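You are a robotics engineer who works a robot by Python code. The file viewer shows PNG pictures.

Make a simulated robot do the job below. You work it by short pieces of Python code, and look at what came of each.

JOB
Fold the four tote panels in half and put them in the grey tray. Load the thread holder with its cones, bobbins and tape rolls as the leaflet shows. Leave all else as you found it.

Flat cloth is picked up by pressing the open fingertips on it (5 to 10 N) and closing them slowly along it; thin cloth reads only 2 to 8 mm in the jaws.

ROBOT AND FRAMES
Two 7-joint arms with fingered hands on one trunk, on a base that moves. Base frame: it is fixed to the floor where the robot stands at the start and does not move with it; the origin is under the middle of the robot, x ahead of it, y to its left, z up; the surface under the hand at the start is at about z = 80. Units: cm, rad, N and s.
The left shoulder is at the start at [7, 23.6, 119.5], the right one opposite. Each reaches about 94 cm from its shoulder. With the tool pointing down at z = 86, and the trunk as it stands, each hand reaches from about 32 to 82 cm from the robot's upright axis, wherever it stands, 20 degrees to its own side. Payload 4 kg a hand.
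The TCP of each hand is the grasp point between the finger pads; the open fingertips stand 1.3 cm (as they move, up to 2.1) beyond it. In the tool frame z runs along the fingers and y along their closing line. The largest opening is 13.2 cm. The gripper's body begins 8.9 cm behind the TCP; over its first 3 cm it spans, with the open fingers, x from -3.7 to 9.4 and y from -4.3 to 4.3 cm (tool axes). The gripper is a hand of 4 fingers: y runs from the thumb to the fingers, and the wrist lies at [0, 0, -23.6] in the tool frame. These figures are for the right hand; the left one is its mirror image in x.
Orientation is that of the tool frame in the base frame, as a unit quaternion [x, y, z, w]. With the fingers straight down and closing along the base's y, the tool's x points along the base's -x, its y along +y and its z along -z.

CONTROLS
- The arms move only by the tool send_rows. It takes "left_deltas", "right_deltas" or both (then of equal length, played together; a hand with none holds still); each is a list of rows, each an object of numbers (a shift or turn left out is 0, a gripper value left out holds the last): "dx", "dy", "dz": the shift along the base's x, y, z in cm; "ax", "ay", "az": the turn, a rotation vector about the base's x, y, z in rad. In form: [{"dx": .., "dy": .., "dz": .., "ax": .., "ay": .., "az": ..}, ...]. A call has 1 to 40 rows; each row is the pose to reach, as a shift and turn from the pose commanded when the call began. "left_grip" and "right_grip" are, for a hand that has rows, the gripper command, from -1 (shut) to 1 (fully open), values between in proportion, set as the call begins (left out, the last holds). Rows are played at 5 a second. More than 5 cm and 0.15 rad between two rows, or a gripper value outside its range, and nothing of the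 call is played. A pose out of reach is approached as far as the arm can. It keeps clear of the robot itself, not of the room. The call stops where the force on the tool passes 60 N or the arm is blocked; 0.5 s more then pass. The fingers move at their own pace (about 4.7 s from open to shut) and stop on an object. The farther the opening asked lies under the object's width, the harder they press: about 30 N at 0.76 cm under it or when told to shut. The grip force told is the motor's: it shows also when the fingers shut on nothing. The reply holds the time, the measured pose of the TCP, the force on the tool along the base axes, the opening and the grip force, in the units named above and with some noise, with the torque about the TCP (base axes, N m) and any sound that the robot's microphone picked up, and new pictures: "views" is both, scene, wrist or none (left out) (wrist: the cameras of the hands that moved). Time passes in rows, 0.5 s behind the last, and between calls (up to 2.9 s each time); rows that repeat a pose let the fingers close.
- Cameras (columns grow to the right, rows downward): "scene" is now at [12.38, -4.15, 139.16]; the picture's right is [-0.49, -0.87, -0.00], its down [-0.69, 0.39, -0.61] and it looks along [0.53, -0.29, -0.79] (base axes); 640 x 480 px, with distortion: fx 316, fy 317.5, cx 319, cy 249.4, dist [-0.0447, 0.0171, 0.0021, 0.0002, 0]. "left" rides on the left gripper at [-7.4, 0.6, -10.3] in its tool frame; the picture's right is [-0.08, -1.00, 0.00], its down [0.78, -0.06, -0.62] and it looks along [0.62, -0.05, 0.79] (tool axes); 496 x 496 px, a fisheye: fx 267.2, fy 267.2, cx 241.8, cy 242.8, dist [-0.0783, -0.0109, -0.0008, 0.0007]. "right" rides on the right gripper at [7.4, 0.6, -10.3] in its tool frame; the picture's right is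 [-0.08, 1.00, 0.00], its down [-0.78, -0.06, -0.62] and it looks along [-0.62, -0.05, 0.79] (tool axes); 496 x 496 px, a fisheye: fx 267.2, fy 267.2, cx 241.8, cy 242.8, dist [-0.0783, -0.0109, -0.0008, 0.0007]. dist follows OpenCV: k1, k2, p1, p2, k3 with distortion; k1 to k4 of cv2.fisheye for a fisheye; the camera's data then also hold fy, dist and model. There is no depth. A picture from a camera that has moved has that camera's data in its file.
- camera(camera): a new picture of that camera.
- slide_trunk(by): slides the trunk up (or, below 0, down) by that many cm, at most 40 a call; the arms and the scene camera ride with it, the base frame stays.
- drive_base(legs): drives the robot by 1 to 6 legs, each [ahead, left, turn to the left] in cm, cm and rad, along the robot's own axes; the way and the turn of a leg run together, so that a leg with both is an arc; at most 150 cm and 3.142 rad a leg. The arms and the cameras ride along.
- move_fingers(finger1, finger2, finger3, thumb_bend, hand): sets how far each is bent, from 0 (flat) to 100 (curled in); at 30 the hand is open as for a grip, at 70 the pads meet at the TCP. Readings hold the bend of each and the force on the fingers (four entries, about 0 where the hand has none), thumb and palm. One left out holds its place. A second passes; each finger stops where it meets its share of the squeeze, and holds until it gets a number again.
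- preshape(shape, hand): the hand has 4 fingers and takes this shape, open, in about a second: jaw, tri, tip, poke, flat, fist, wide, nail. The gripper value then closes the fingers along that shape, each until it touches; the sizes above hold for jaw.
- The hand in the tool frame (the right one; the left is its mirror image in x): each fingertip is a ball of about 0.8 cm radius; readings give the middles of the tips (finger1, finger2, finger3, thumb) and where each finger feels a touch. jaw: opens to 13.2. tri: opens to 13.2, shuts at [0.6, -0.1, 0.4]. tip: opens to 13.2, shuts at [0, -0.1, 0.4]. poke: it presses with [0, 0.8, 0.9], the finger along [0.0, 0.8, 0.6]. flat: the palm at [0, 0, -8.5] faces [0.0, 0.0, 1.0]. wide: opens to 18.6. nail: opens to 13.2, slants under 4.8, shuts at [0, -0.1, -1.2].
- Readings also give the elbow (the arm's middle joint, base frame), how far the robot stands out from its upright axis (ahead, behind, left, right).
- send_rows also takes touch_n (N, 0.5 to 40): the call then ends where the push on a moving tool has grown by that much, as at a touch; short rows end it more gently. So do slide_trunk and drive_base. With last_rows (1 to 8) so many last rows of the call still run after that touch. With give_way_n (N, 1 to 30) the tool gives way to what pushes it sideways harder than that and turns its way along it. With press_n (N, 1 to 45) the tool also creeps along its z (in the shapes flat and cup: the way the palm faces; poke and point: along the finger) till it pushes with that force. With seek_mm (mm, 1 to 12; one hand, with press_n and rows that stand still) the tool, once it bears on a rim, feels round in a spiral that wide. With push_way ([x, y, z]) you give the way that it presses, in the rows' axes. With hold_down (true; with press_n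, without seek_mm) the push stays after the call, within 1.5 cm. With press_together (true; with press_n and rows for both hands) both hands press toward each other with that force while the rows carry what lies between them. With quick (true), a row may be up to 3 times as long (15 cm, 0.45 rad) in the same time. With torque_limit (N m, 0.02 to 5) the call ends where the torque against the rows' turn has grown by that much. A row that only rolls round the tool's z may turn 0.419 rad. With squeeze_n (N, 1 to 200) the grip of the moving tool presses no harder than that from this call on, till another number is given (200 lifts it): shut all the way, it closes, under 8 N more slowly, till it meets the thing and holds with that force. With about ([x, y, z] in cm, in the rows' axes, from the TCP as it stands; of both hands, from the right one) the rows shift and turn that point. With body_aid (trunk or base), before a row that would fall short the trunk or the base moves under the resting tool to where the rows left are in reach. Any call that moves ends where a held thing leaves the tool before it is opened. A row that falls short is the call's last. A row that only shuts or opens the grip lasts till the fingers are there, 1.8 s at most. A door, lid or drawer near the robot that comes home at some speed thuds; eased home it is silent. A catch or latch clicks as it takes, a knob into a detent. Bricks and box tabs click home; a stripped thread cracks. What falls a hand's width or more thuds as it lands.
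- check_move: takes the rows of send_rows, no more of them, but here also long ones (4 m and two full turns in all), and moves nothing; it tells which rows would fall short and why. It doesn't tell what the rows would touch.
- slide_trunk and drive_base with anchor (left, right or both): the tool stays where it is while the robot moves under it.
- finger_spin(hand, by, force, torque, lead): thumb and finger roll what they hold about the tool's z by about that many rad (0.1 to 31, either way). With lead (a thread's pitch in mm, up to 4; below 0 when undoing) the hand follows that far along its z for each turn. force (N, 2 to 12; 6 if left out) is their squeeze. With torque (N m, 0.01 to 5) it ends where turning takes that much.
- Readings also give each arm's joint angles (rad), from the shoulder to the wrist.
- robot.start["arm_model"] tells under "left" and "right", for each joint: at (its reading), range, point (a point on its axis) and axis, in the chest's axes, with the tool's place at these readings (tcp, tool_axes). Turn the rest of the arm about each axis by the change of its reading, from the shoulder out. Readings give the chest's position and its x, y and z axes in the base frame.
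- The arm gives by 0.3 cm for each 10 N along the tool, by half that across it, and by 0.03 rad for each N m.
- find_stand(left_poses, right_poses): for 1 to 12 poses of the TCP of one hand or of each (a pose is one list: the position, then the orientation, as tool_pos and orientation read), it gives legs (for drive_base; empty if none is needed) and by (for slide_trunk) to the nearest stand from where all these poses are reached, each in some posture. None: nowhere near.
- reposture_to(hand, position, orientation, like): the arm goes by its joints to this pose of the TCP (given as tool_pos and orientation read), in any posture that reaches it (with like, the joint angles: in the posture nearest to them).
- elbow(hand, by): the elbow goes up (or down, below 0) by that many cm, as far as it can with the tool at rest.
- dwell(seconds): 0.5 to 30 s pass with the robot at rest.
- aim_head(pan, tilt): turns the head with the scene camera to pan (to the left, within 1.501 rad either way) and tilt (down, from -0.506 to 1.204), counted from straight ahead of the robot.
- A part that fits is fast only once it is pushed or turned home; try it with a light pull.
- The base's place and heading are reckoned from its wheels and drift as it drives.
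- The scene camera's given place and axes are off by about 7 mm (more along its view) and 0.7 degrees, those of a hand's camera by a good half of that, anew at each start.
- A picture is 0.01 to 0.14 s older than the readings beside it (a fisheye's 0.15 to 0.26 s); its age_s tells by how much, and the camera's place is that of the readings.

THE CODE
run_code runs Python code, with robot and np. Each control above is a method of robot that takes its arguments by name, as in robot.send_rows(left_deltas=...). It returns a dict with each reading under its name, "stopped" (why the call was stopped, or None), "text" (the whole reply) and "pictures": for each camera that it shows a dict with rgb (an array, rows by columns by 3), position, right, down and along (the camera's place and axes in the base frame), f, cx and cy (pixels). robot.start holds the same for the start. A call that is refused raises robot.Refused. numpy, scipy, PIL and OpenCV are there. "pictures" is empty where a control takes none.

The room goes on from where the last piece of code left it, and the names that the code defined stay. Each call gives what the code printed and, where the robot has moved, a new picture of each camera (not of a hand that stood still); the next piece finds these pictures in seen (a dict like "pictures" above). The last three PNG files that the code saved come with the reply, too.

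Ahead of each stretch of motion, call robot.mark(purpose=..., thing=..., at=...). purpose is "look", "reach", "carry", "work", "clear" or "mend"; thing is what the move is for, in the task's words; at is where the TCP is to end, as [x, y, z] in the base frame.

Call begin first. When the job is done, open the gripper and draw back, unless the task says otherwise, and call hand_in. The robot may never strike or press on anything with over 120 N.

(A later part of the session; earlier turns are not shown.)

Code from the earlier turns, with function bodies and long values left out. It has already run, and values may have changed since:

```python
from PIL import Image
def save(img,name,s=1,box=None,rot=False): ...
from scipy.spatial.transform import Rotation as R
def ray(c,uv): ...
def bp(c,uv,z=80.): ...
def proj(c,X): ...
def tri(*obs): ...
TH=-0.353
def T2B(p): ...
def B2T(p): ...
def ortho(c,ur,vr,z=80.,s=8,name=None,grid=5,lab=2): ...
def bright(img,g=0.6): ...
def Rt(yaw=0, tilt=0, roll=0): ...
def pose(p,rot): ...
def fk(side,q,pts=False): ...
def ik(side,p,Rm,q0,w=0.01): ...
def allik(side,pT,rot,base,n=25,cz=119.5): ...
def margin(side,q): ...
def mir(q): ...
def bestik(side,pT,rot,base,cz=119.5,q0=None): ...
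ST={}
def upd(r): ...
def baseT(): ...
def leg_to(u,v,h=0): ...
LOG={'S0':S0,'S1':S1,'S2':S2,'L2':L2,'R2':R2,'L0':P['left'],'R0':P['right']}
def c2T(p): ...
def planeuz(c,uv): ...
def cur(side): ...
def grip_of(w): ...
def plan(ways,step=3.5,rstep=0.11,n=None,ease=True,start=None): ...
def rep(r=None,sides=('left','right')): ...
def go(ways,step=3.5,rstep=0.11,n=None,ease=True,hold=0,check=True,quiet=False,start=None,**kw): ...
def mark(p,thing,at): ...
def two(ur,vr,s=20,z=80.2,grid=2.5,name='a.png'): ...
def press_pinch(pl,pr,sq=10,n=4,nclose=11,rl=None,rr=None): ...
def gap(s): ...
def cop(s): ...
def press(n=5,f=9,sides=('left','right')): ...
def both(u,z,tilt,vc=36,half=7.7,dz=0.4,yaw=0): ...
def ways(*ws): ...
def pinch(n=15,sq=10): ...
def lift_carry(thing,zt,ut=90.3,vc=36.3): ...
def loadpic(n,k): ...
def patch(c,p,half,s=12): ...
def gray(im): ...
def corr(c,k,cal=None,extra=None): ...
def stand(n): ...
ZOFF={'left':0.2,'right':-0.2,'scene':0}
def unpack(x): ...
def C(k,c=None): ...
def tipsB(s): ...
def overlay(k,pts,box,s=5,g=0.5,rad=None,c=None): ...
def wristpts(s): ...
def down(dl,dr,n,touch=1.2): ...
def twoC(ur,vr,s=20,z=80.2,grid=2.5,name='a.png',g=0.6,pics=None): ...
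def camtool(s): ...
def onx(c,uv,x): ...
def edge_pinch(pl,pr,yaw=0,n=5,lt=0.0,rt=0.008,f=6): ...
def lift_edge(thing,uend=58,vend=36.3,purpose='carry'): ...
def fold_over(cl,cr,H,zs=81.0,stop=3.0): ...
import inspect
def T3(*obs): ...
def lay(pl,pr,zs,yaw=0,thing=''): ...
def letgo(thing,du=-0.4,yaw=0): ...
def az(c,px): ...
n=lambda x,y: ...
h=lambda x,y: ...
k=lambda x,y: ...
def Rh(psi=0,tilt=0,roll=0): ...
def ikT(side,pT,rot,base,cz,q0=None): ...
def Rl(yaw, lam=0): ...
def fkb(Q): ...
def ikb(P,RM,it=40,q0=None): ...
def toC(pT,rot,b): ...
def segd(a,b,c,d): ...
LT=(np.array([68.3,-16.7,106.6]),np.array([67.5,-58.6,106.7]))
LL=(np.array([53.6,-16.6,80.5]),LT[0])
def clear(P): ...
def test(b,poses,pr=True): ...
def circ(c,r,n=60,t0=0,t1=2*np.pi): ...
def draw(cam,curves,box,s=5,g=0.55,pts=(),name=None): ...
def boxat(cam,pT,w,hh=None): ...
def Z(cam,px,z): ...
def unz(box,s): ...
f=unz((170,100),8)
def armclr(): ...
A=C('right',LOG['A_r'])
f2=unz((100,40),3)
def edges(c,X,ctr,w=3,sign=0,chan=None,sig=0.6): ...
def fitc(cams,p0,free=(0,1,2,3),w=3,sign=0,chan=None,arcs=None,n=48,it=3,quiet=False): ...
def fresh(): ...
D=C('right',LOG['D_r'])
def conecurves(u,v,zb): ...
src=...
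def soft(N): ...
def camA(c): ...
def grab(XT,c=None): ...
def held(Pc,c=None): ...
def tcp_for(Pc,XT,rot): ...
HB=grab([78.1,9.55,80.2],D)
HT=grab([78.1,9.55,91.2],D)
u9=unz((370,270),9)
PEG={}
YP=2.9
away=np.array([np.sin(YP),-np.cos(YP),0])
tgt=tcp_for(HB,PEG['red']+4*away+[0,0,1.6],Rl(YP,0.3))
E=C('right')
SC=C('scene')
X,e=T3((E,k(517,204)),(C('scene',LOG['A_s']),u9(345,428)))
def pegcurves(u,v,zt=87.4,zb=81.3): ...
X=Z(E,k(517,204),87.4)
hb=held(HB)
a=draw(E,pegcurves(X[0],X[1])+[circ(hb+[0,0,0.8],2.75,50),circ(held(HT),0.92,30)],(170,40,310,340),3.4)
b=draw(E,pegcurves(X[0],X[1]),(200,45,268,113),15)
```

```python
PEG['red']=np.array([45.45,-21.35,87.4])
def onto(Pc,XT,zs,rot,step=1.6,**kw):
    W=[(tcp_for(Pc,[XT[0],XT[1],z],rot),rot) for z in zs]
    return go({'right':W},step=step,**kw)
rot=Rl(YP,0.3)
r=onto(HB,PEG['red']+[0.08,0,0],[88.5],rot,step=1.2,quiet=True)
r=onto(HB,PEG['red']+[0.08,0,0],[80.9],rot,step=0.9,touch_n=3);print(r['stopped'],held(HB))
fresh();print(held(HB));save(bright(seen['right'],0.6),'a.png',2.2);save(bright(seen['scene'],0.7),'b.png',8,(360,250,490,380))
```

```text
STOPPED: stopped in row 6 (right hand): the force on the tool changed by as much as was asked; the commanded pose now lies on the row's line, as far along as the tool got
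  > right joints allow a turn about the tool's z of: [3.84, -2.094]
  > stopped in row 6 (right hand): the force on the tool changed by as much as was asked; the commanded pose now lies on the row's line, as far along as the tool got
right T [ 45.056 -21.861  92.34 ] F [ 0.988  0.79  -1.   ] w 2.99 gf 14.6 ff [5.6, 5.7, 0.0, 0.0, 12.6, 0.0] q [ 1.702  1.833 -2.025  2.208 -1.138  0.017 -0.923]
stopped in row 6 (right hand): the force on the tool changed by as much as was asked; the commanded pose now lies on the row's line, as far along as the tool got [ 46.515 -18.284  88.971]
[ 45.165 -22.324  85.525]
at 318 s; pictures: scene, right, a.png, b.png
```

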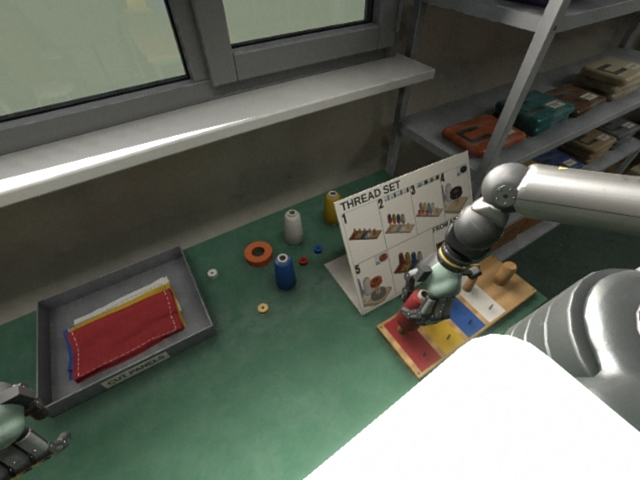

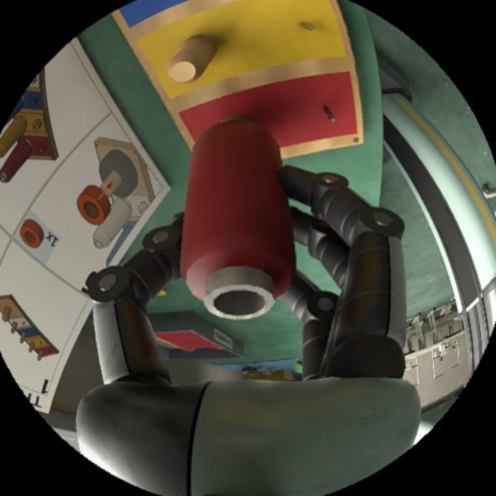

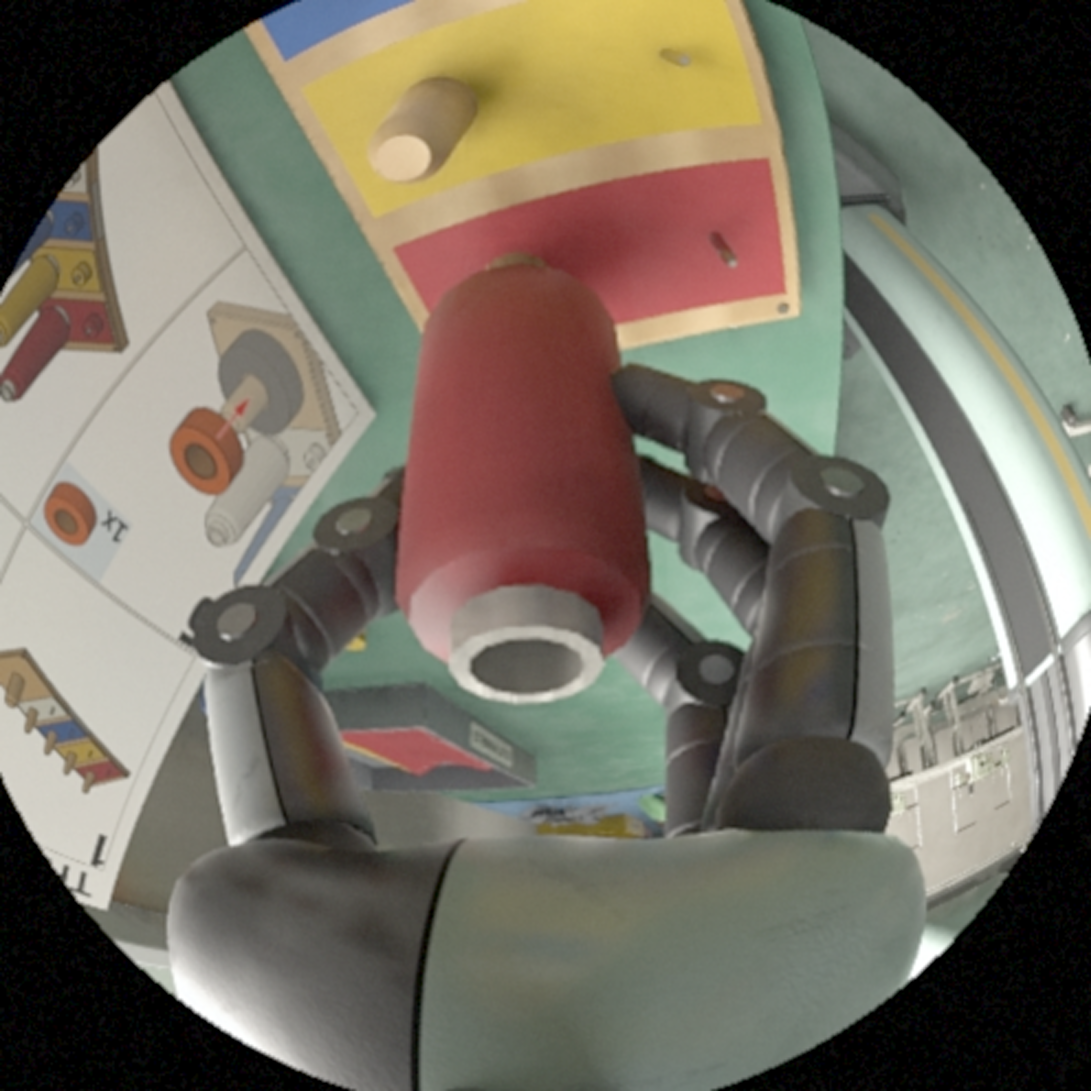

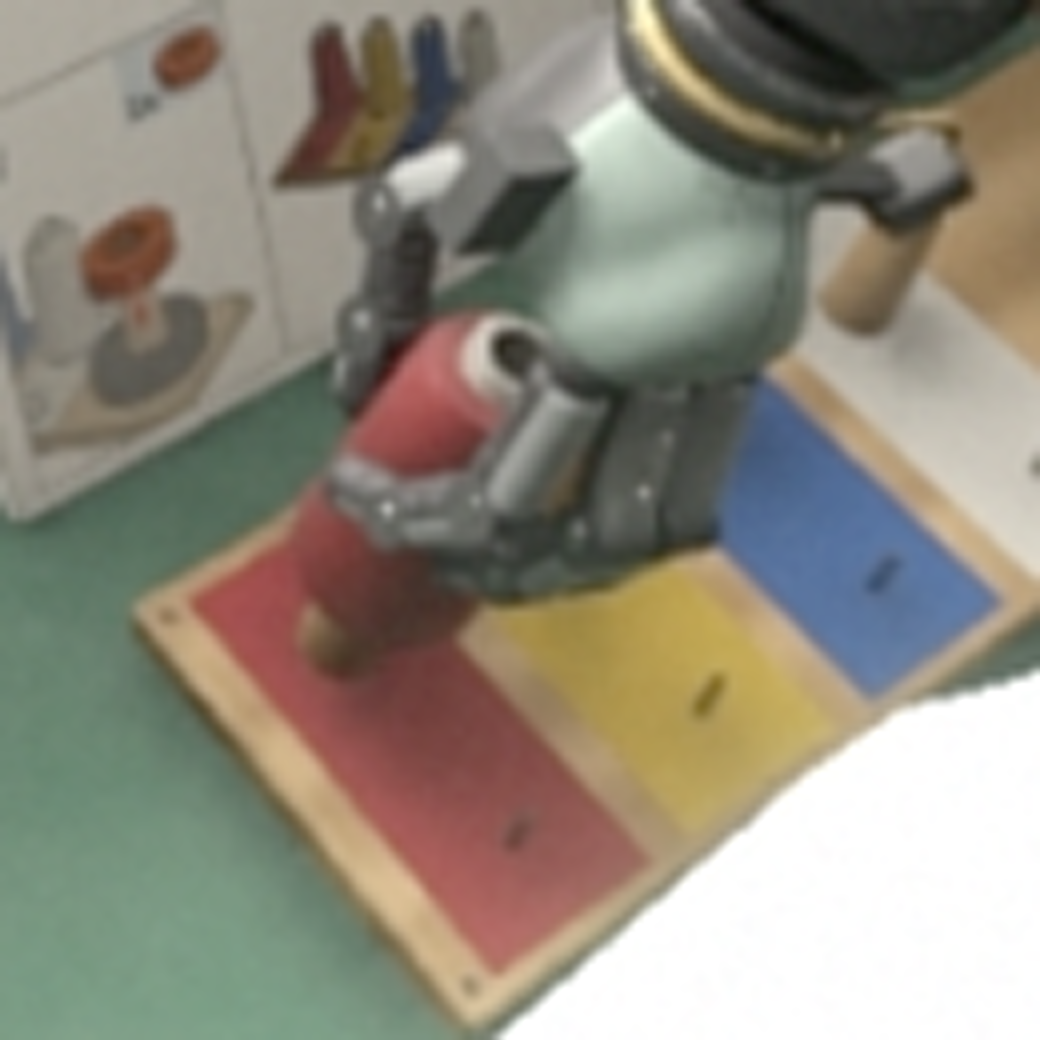

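```python
def totool(XT):
    p,r0=cur('right');return r0.inv().apply(T2B(np.array(XT,float)-p-[0,0,ZOFF['right']]))
def held(Pt):
    p,r0=cur('right');return p+[0,0,ZOFF['right']]+B2T(r0.apply(Pt))
def tcp_for(Pt,XT,rot): return np.array(XT,float)-B2T(rot.apply(Pt))-[0,0,ZOFF['right']]
c=C('right');HBt=totool(B2T(c['position']+camA(c)@HB));print(HBt,held(HBt))
mark('mend','red cone',tcp_for(HBt,[45.5,-21.4,81.3],rot))
W=[(tcp_for(HBt,p_,rot),rot) for p_ in ([45.42,-21.7,85.0],[45.5,-21.4,83.5],[45.5,-21.35,80.9])]
r=go({'right':W},step=0.6,touch_n=5);print(held(HBt))
fresh();save(bright(seen['right'],0.6),'a.png',2.2);save(bright(seen['scene'],0.7),'b.png',8,(360,250,490,380))
```

```text
[ 2.36  -0.208  6.194] [ 45.165 -22.324  85.525]
STOPPED: stopped in row 9 (right hand): the force on the tool changed by as much as was asked; the commanded pose now lies on the row's line, as far along as the tool got
  > right joints allow a turn about the tool's z of: [3.84, -2.094]
  > stopped in row 9 (right hand): the force on the tool changed by as much as was asked; the commanded pose now lies on the row's line, as far along as the tool got
right T [ 45.395 -20.959  88.81 ] F [-0.094 -0.035  1.1  ] w 3.02 gf 15.1 ff [7.3, 6.1, 0.0, 0.1, 13.3, 0.1] q [ 1.637  1.758 -2.11   2.166 -0.988 -0.033 -0.922]
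[ 45.484 -21.412  81.994]
at 320 s; pictures: scene, right, a.png, b.png
```

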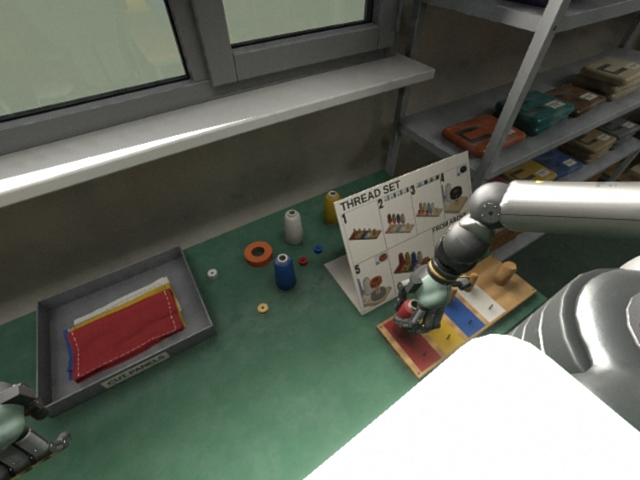

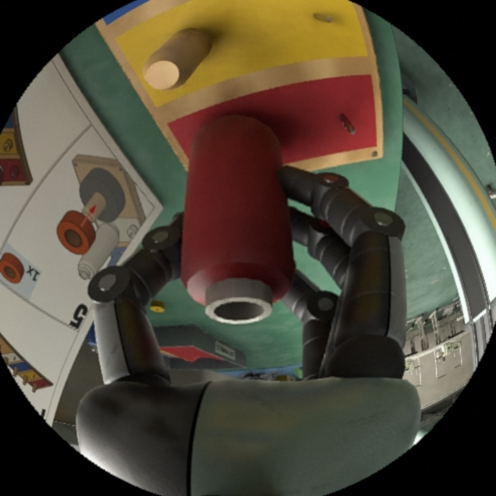

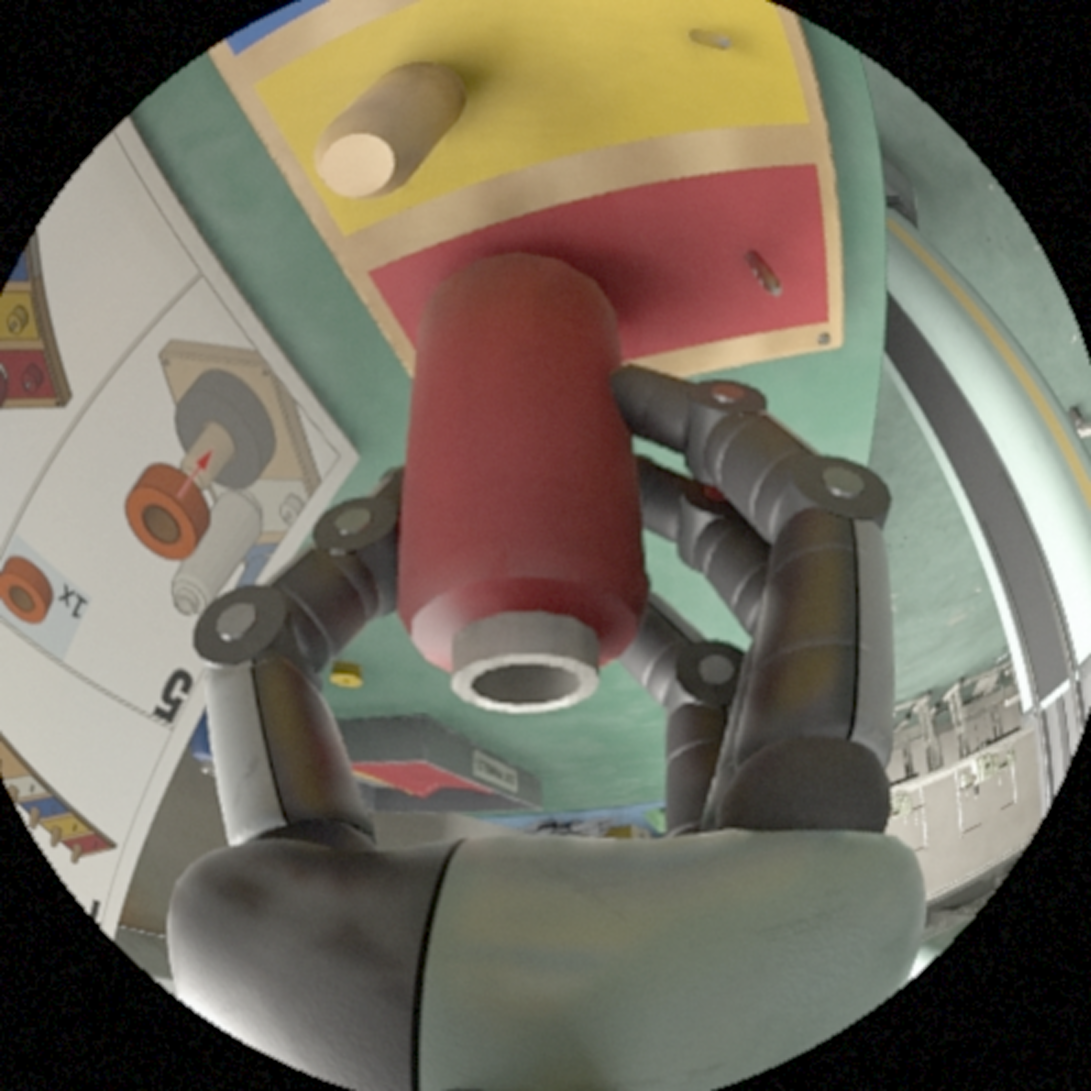

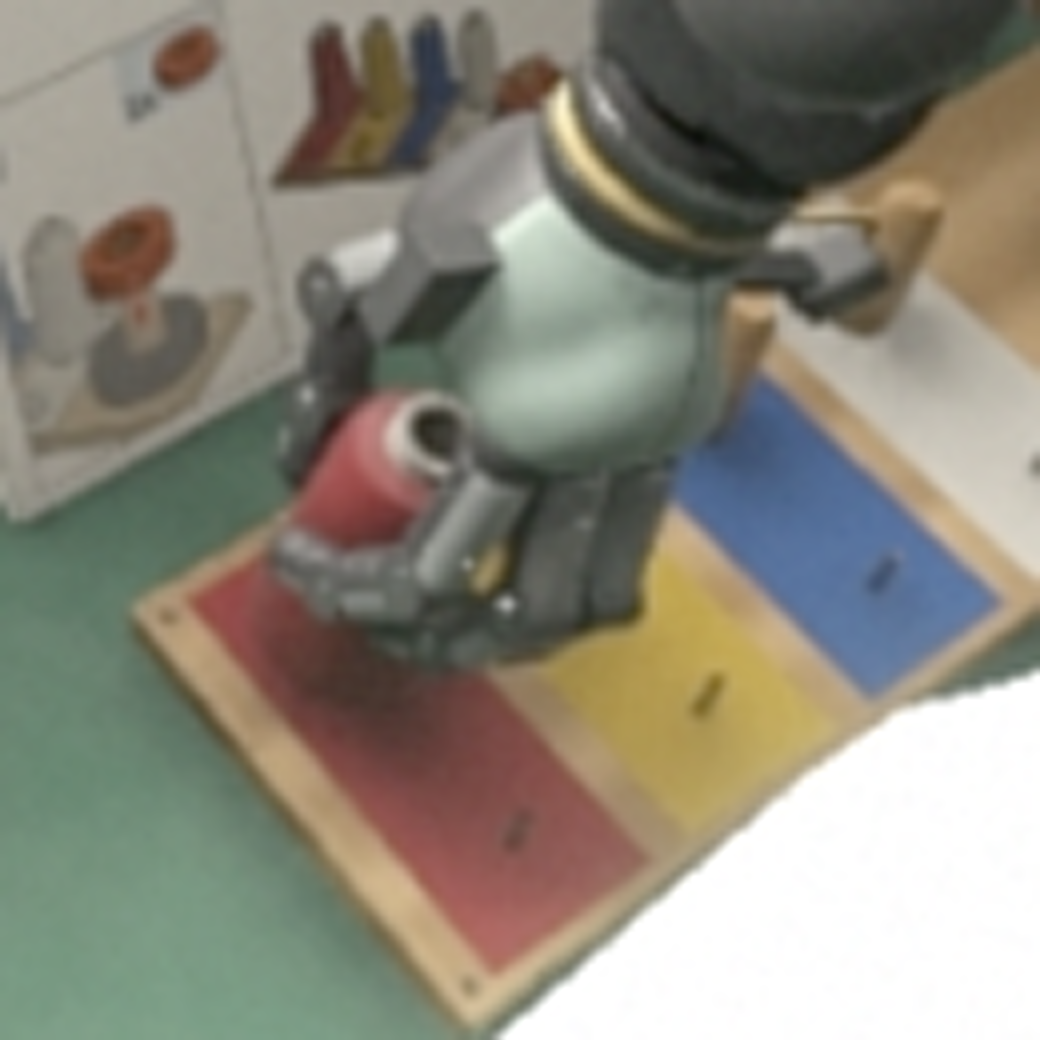

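```python
import os
LOG['G_r']=seen['right'];G=C('right')
fs=sorted(x for x in os.listdir('pics') if x.endswith('right.json'));print(fs[-4:])
F=C('right',loadpic(int(fs[-2][:3]),'right'));print(B2T(F['position']),B2T(G['position']),B2T(E['position']))
print('screw',T3((E,k(771,184)),(F,k(783,308)),(G,k(825,339))))
print('red corner near/left',T3((E,k(773,170)),(F,k(785,292)),(G,k(828,320))))
print('red corner near/right',T3((E,k(744,49)),(F,k(769,158)),(G,k(817,165))))
print('red corner far/right',T3((E,k(399,125)),(F,k(395,247)),(G,k(369,272))))
print('yellow peg top',T3((F,k(402,158)),(G,k(359,164)),(E,k(416,8))))
print('red pin top',T3((E,k(717,125)),(F,k(733,263)),(G,k(776,290))))
print('red pin foot',T3((E,k(702,115)),(F,k(716,238)),(G,k(754,258))))
X=Z(G,k(526,682),92.8);print(X);fitc([G],[X[0],X[1],92.8,0.92],free=(0,1,2),sign=1)
```

```text
['387_right.json', '388_right.json', '393_right.json', '394_right.json']
[ 42.325 -30.694  96.425] [ 42.325 -30.694  96.425] [ 43.433 -27.569 103.385]
screw (array([ 35.86 , -17.812,  80.714]), array([0.5 , 1.17, 0.68]))
red corner near/left (array([ 35.63 , -18.43 ,  80.506]), array([0.53, 1.17, 0.64]))
red corner near/right (array([ 36.135, -24.782,  81.751]), array([0.51, 0.95, 0.47]))
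red corner far/right (array([ 49.126, -24.091,  80.095]), array([0.25, 0.69, 0.45]))
yellow peg top (array([ 45.46 , -28.807,  86.986]), array([0.49, 0.24, 0.25]))
red pin top (array([ 38.211, -21.475,  82.659]), array([0.39, 0.91, 0.52]))
red pin foot (array([ 38.194, -21.406,  80.692]), array([0.37, 0.85, 0.48]))
[ 45.388 -21.374  92.8  ]
fit [ 45.12  -22.16   93.172   0.92 ] med res px 0.39
at 320 s; pictures: none, as the robot has not moved
```

```python
F=C('right',loadpic(388,'right'));print(B2T(F['position']))
print('screw',T3((E,k(771,184)),(F,k(783,308)),(G,k(825,339))))
print('red corner near/left',T3((E,k(773,170)),(F,k(785,292)),(G,k(828,320))))
print('red corner near/right',T3((E,k(744,49)),(F,k(769,158)),(G,k(817,165))))
print('red corner far/right',T3((E,k(399,125)),(F,k(395,247)),(G,k(369,272))))
print('yellow peg top',T3((F,k(402,158)),(G,k(359,164)),(E,k(416,8))))
print('red pin top',T3((E,k(717,125)),(F,k(733,263)),(G,k(776,290))))
print('red pin foot',T3((E,k(702,115)),(F,k(716,238)),(G,k(754,258))))
for z in (92.4,92.8):
    X=Z(G,k(526,682),z);fitc([G],[X[0],X[1],z,0.92],free=(0,1,3),sign=1,w=2)
a=draw(G,[circ([45.39,-21.37,92.8],0.92,30),circ([45.39,-21.37,82.6],2.8,40)],(170,90,310,340),4)
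Image.fromarray(a).save('a.png');draw(G,[],(325,105,370,150),20,name='b.png')
```

```text
[ 42.066 -31.611  99.935]
screw (array([ 35.62 , -17.783,  81.47 ]), array([0.06, 0.03, 0.07]))
red corner near/left (array([ 35.345, -18.346,  81.146]), array([0.03, 0.05, 0.07]))
red corner near/right (array([ 35.417, -24.504,  81.215]), array([0.02, 0.04, 0.06]))
red corner far/right (array([ 49.137, -24.218,  81.049]), array([0.01, 0.05, 0.05]))
yellow peg top (array([ 45.691, -28.857,  87.056]), array([0.06, 0.06, 0.01]))
red pin top (array([ 37.999, -21.428,  83.314]), array([0.04, 0.06, 0.06]))
red pin foot (array([ 37.977, -21.352,  81.257]), array([0.02, 0.04, 0.06]))
fit [ 45.783 -20.136  92.4     1.138] med res px 0.41
fit [ 45.439 -21.185  92.8     1.025] med res px 0.39
at 320 s; pictures: a.png, b.png
```

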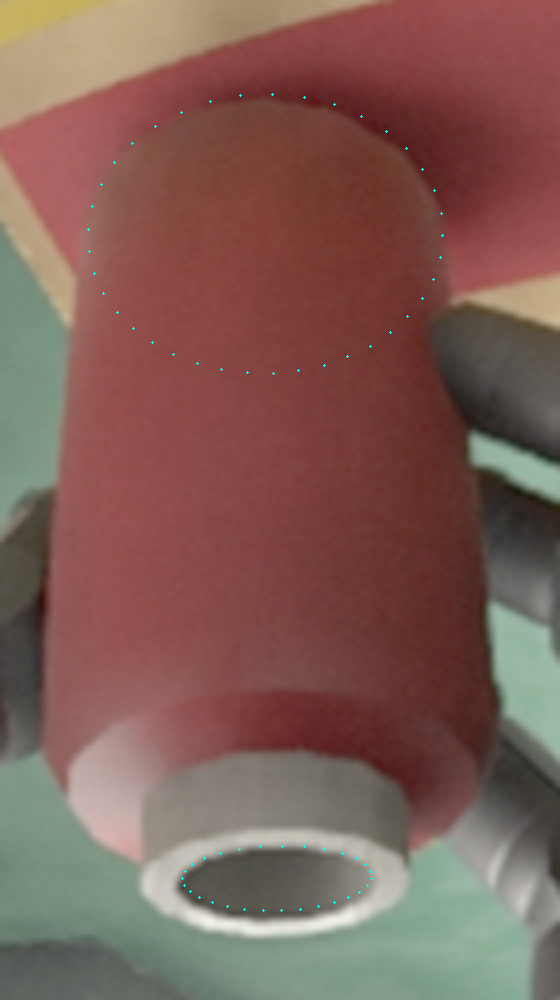

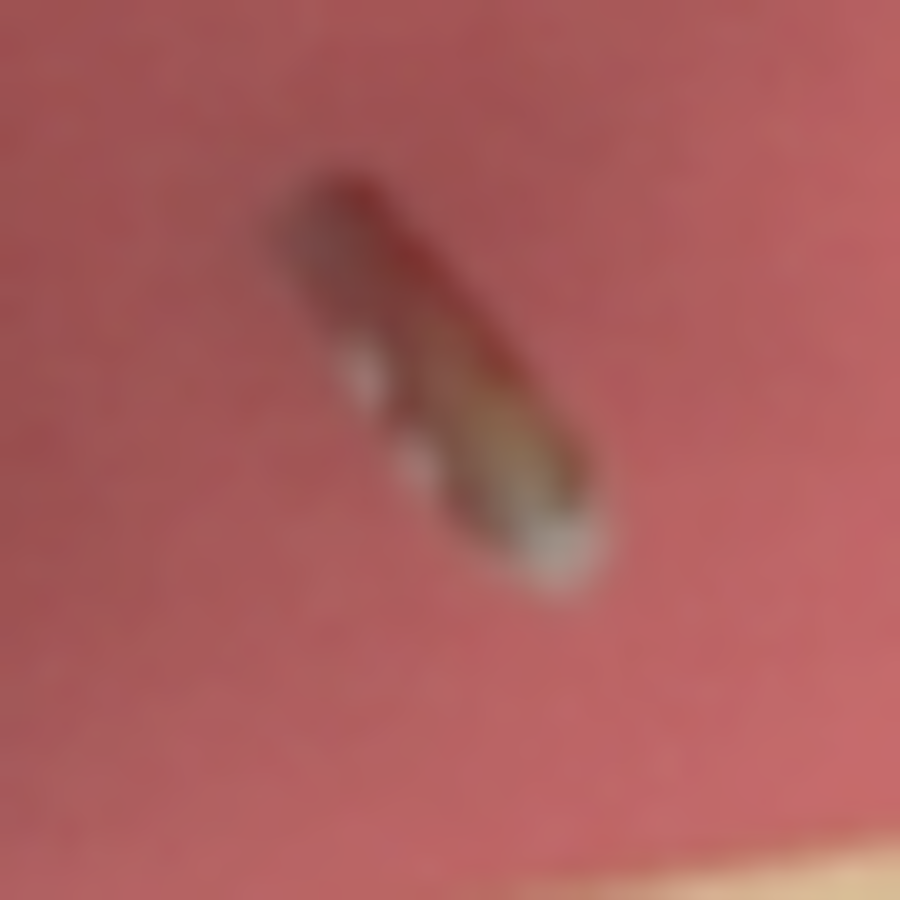

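```python
mark('work','red cone',cur('right')[0]-[0,0,0.6])
r=upd(robot.send_rows(right_deltas=[{}]*6,press_n=6,push_way=[0,0,-1],give_way_n=2));rep(r,['right']);print(held(HBt))
fresh();G2=C('right');a=draw(G2,[circ([45.39,-21.37,92.3],0.92,30),circ([45.39,-21.37,82.1],2.8,40)],(170,90,310,340),4,name='a.png')
```

```text
> right joints allow a turn about the tool's z of: [3.84, -2.094]
right T [ 45.415 -20.898  88.73 ] F [0.825 0.943 5.3  ] w 2.99 gf 15.1 ff [7.5, 5.5, 0.0, 0.0, 13.9, 0.1] q [ 1.634  1.756 -2.114  2.164 -0.983 -0.037 -0.923]
[ 45.505 -21.37   81.915]
at 322 s; pictures: scene, a.png
```

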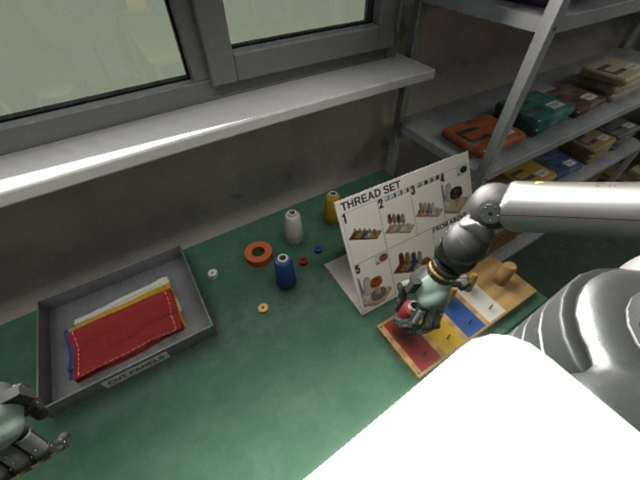

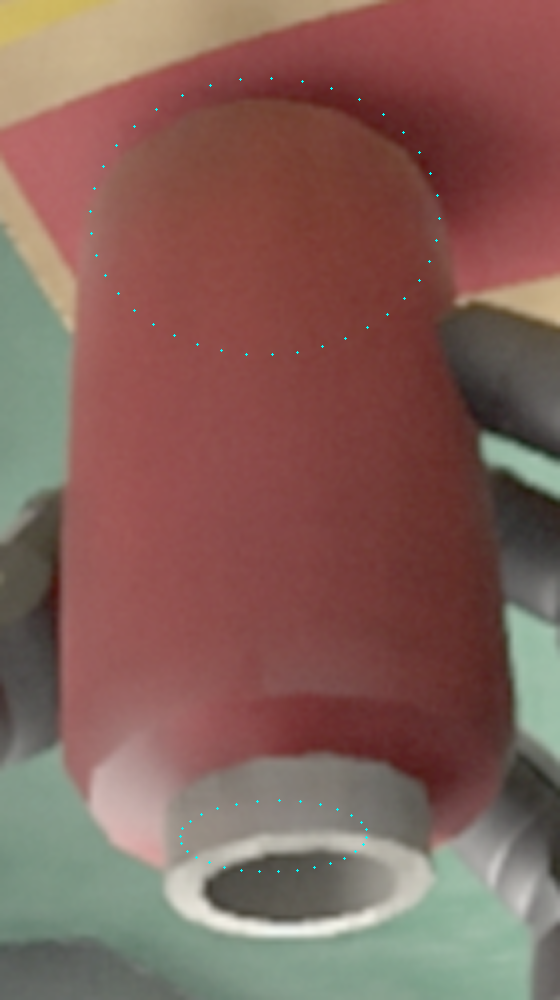

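```python
LOG['G2_r']=seen['right'];p=cur('right')[0]
mark('clear','red cone',p+[0,0.5,6.5])
r=go({'right':[(p+[0,0,0.1],rot)]},n=2,hold=2,right_grip=grip_of(8),quiet=True);print(ST['right_width'])
fresh();LOG['H_r']=seen['right']
r=go({'right':[(p+[0.3,0.8,6.5],rot)]},step=2,ease=2)
fresh();LOG['I_r']=seen['right']
save(bright(LOG['H_r'],0.6),'a.png',2.2);save(bright(seen['right'],0.6),'b.png',2.2);save(bright(seen['scene'],0.7),'c.png',8,(360,250,490,380))
```

```text
5.48
  > right joints allow a turn about the tool's z of: [3.84, -2.094]
right T [ 45.74  -20.075  95.25 ] F [-0.143 -0.479  0.4  ] w 8.09 gf 0.0 ff [0.1, 0.1, 0.1, 0.0, 0.0, 0.1] q [ 1.682  1.808 -1.909  2.276 -1.201  0.047 -0.813]
at 326 s; pictures: scene, right, a.png, b.png, c.png
```

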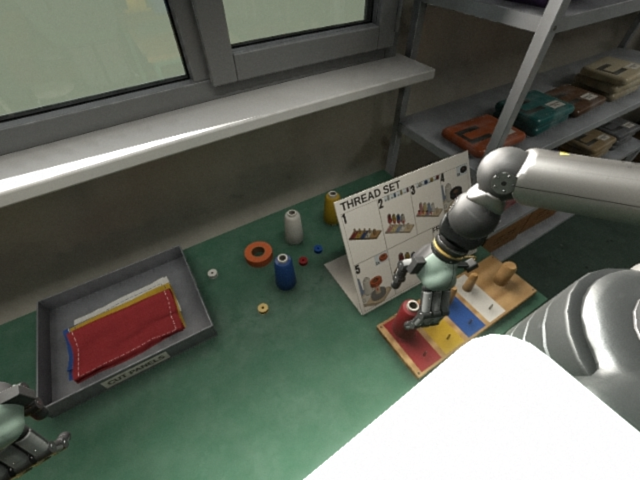

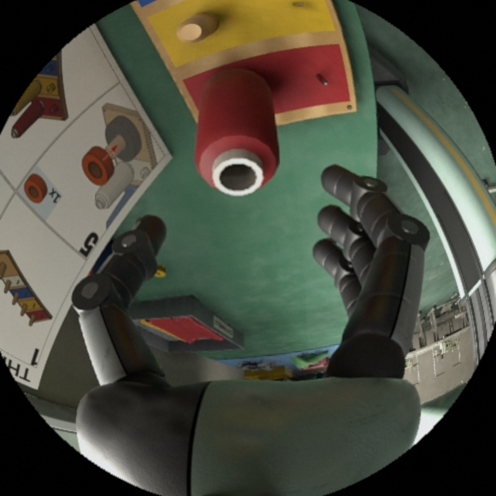

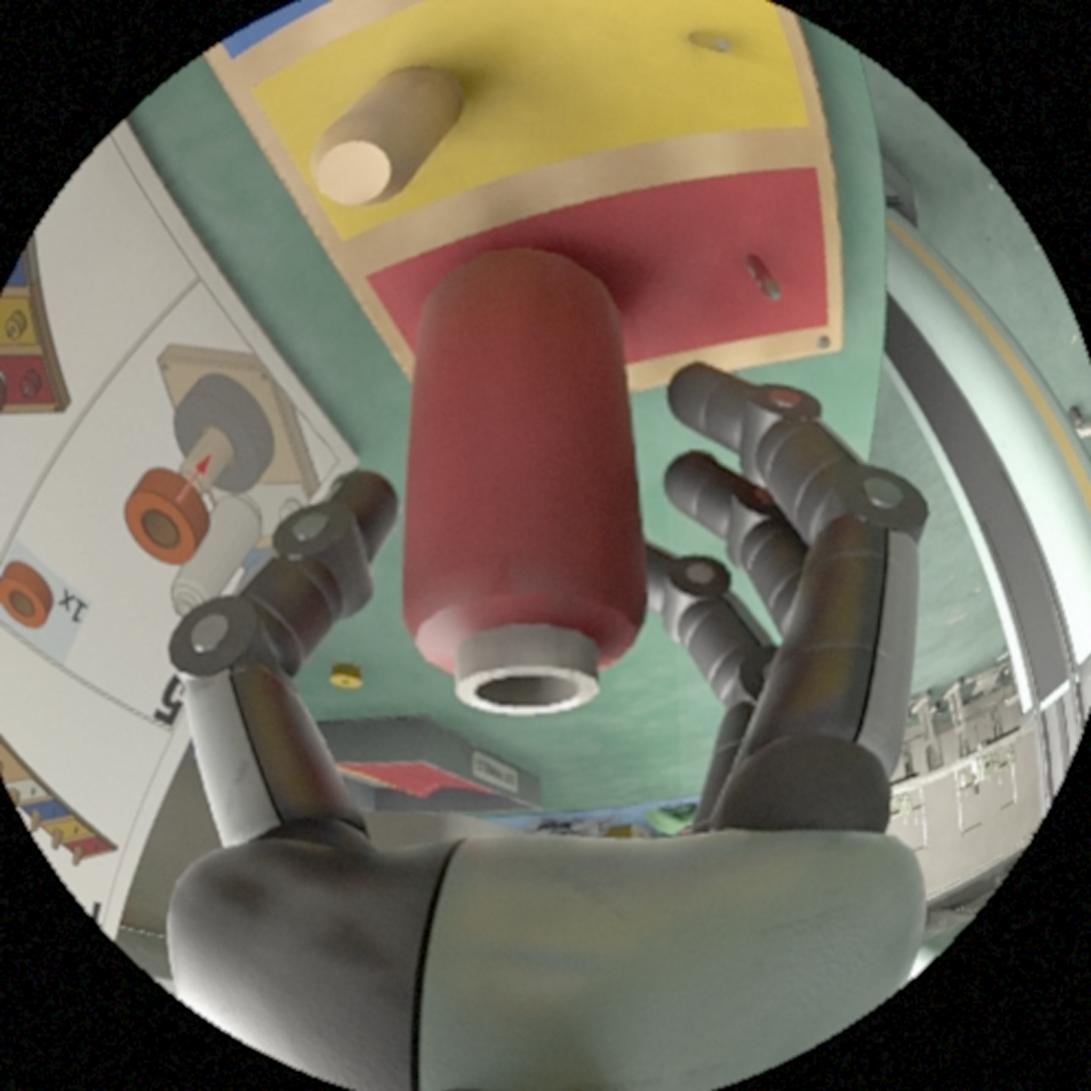

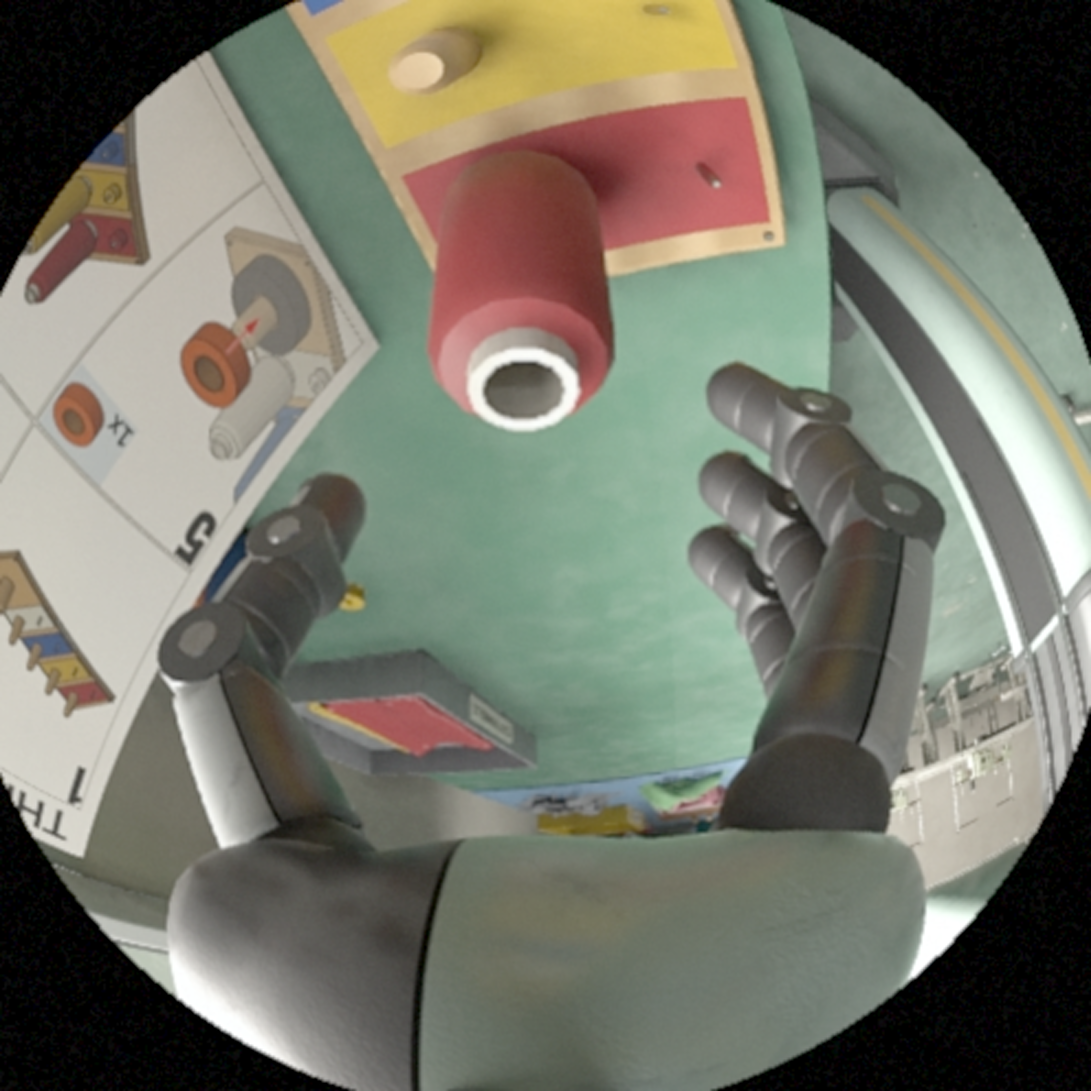

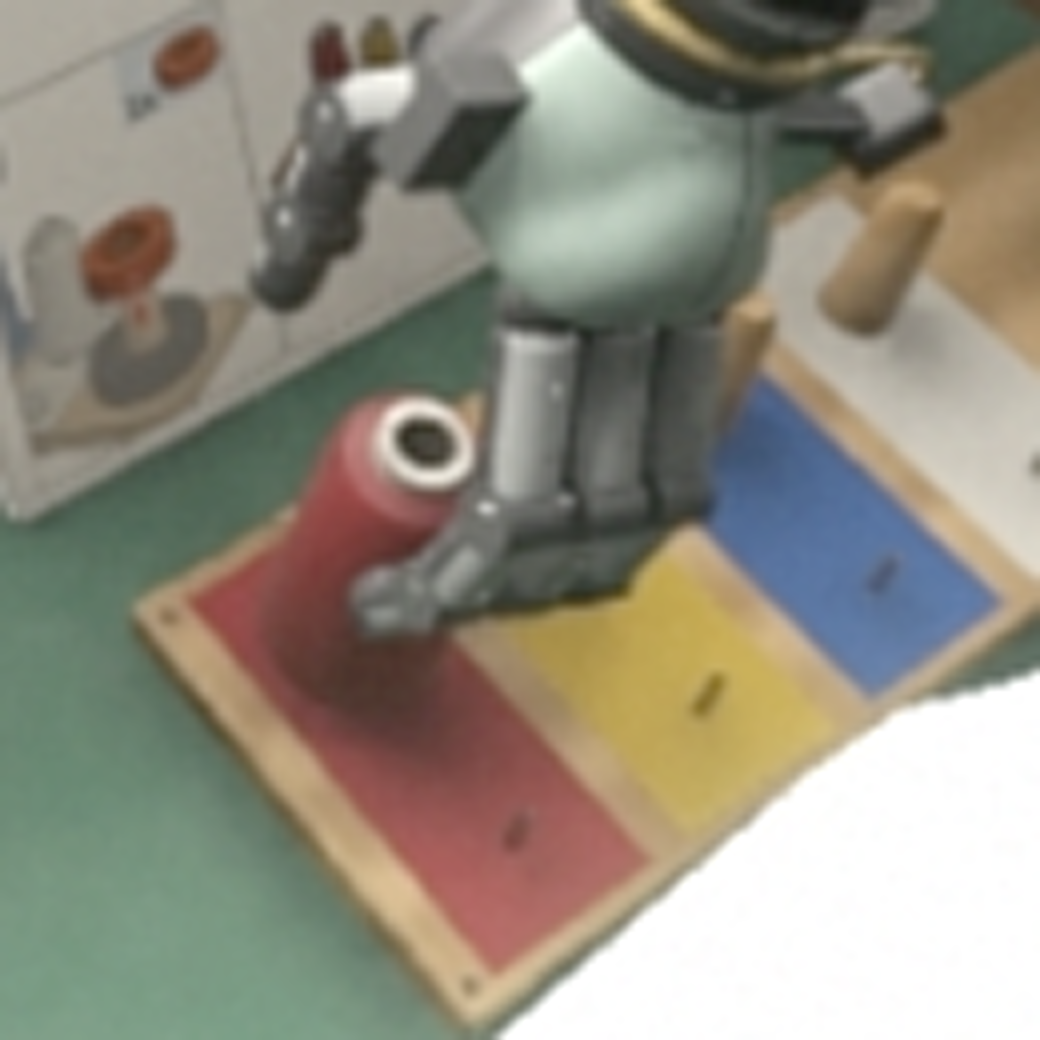

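```python
Hc=C('right',LOG['H_r']);I=C('right',LOG['I_r'])
print('top',T3((Hc,k(527,688)),(I,k(523,388))))
print('screw',T3((Hc,k(824,343)),(I,k(768,236)),(E,k(771,184))))
print('board',T3((Hc,k(816,168)),(I,k(747,97))),T3((Hc,k(367,277)),(I,k(403,177))),T3((Hc,k(827,324)),(I,k(770,222))))
print('table at pick (tray foot corner)',T3((A,k(697,168)),(D,(383.5,49))))
print('tray rim corner',T3((A,k(728,200)),(D,(427,74.5))))
print('blue',Z(A,k(167,360),91.2),'white',Z(A,k(121,549),91.2),'yellow',Z(A,k(11,547),91.2))
SC=C('scene');draw(SC,[],(200,180,350,320),7,name='a.png')
```

```text
top (array([ 45.311, -21.502,  92.831]), array([0.01, 0.01]))
screw (array([ 35.714, -17.844,  81.593]), array([0.01, 0.01, 0.02]))
board (array([ 35.53 , -24.563,  81.397]), array([0.04, 0.04])) (array([ 49.029, -24.329,  81.476]), array([0., 0.])) (array([ 35.405, -18.341,  81.193]), array([0., 0.]))
table at pick (tray foot corner) (array([68.744, 17.163, 80.649]), array([0.09, 0.09]))
tray rim corner (array([68.703, 17.276, 84.943]), array([0.13, 0.13]))
blue [73.366 -3.954 91.2  ] white [ 86.786 -13.565  91.2  ] yellow [ 87.714 -27.626  91.2  ]
at 326 s; pictures: a.png
```

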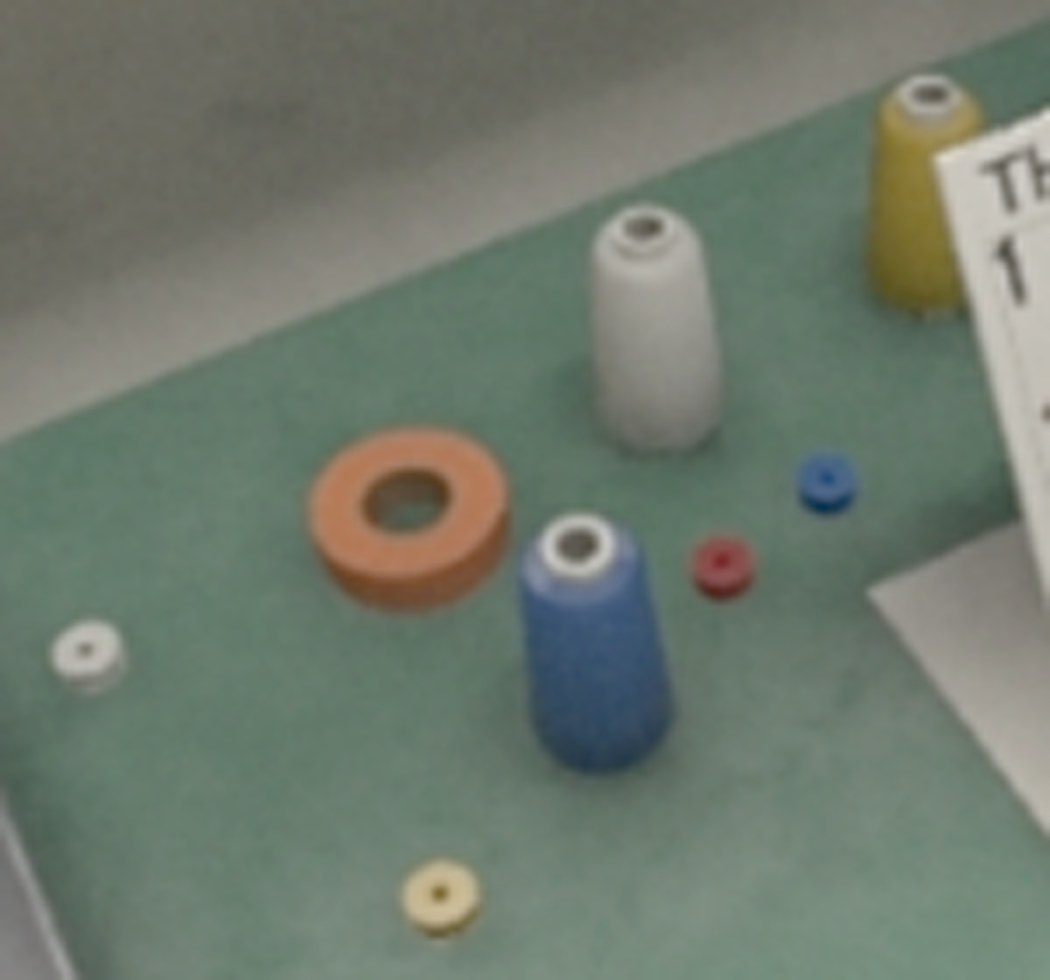

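```python
CONES={'red':[45.35,-21.45,81.4],'blue':[73.35,-4.0,80.1],'white':[86.9,-13.9,80.1],'yellow':[87.9,-28.4,80.1]}
def d_rect(P,o,a,b):
    s=np.clip((P-o)@a/(a@a),0,1);t=np.clip((P-o)@b/(b@b),0,1);return np.linalg.norm(P-(o+s[:,None]*a+t[:,None]*b),axis=1)
def d_box(P,lo,hi): return np.linalg.norm(np.maximum(0,np.maximum(np.array(lo)-P,P-np.array(hi))),axis=1)
def d_cone(P,c):
    h_=P[:,2]-c[2];r_=np.hypot(P[:,0]-c[0],P[:,1]-c[1]);rad=np.interp(h_,[0,9.5,11.2],[2.9,2.3,1.3])
    return np.where(h_>11.2,np.hypot(np.maximum(0,r_-1.3),h_-11.2),r_-rad)
def handpts(w,shape='jaw'):
    y=w/2+0.8;kn=max(y+1.8,4.2);kb=max(0.5*y+3,4.2);S=[]
    for x in(-2.3,0,2.3):
        if shape=='tip' and x!=0: S+=[(x,10.3,-1.2,0.9),(x,8.3,-3.2,1.1),(x,5.8,-6,1.1)]
        else: S+=[(x,y,0.5,0.8),(x,kn-0.6,-1.6,1.0),(x,kb,-4.5,1.1)]
    S+=[(0,-y-0.2,0.4,0.85),(0,-kn+0.4,-1.6,1.0),(0,-kb,-4.5,1.2),(0,0,-12.5,4.3),(0,2.8,-9.5,2),(0,-2.8,-9.5,2),(8,0.6,-10.6,1.9),(5.5,0.6,-11.5,1.3),(-5.3,0,-13.5,1.6),(0,0,-18,4.2),(0,0,-23.6,4.8)]
    return np.array(S)
def safe(W,w=8,load=(),skip=(),shape='jaw',step=3,pr=True):
    rows=plan({'right':W},step,0.11)['right_deltas'];p0,r0=cur('right');HP=np.vstack([handpts(w,shape)]+[np.array(load)]*(len(load)>0))
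    b=tuple(baseT())+(ST['chest position'][2],);q=np.array([ST['right_joint angles']]);out={};mm=9
    Rb=R.from_rotvec([0,0,TH+b[2]]).as_matrix();c=T2B([b[0],b[1],b[3]])+Rb@np.array([0.53,0.1,0])
    for i,d in enumerate(rows):
        p=p0+B2T([d['dx'],d['dy'],d['dz']]);ro=R.from_rotvec([d['ax'],d['ay'],d['az']])*r0
        a,m_=toC(p,ro,b);q,e,m,P=ikb(a[None],m_[None],8,q);mm=min(mm,m.min());P=B2T(P[0]@Rb.T+c)
        s=np.linspace(0,1,9)[:,None]
        X=np.vstack([p+B2T(ro.apply(HP[:,:3])),P[3]+s*(P[4]-P[3]),P[2]+s*(P[3]-P[2])]);rad=np.r_[HP[:,3],[5]*9,[6.5]*9]
        D_={'leaflet':d_rect(X,LL[0],LL[1]-LL[0],LT[1]-LT[0]),'sill':d_box(X,[91.3,-80,115.7],[110,120,119.5]),'shelf':d_box(X,[68,-170,0],[110,-70,190]),'tray':d_box(X,[68.4,17.1,80],[98,54.5,84.9]),'table':X[:,2]-80}
        for nm,cc in CONES.items():
            if nm not in skip: D_[nm]=d_cone(X,cc)
        for nm,v in D_.items():
            j=(v-rad).argmin()
            if nm not in out or (v-rad)[j]<out[nm][0]: out[nm]=(round(float((v-rad)[j]),1),i,int(j))
    if pr: print('rows',len(rows),'margin %.2f'%mm,{k_:v for k_,v in out.items() if v[0]<12})
    return min(v[0] for k_,v in out.items() if k_!='table')
def camdir(yaw): return np.array([-np.sin(yaw),np.cos(yaw),0])
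YK=1.75;rk=Rl(YK,0.3);cb=np.array(CONES['blue'])
hov=np.r_[(cb+2.3*camdir(YK))[:2],94.2]
W=[([49,-12,96.3],Rl(2.7,0.3)),([60,-3.5,96.3],Rl(2.2,0.3)),(hov,rk)]
if safe(W,skip=())>0.8:
    mark('reach','blue cone',[73.1,-4,87]);r=go({'right':W},step=3.2,ease=2);print(armclr())
    fresh();LOG['J_r']=seen['right'];draw('right',conecurves(cb[0],cb[1],80.2),(140,60,340,300),4.5,name='a.png')
```

```text
rows 14 margin 0.12 {'leaflet': (6.2, 5, 10), 'red': (3.3, 0, 6), 'blue': (3.8, 13, 3)}
  > right joints allow a turn about the tool's z of: [2.269, -4.014]
right T [71.133 -4.389 94.24 ] F [-0.449 -0.805  0.4  ] w 8.09 gf 0.1 ff [0.1, 0.0, 0.0, 0.0, 0.0, 0.1] q [ 1.634  0.867 -1.895  1.836 -1.096 -0.258  0.826]
([7.1, 20.8, 42.7], array([ 47., -28., 133.]))
at 330 s; pictures: scene, right, a.png
```

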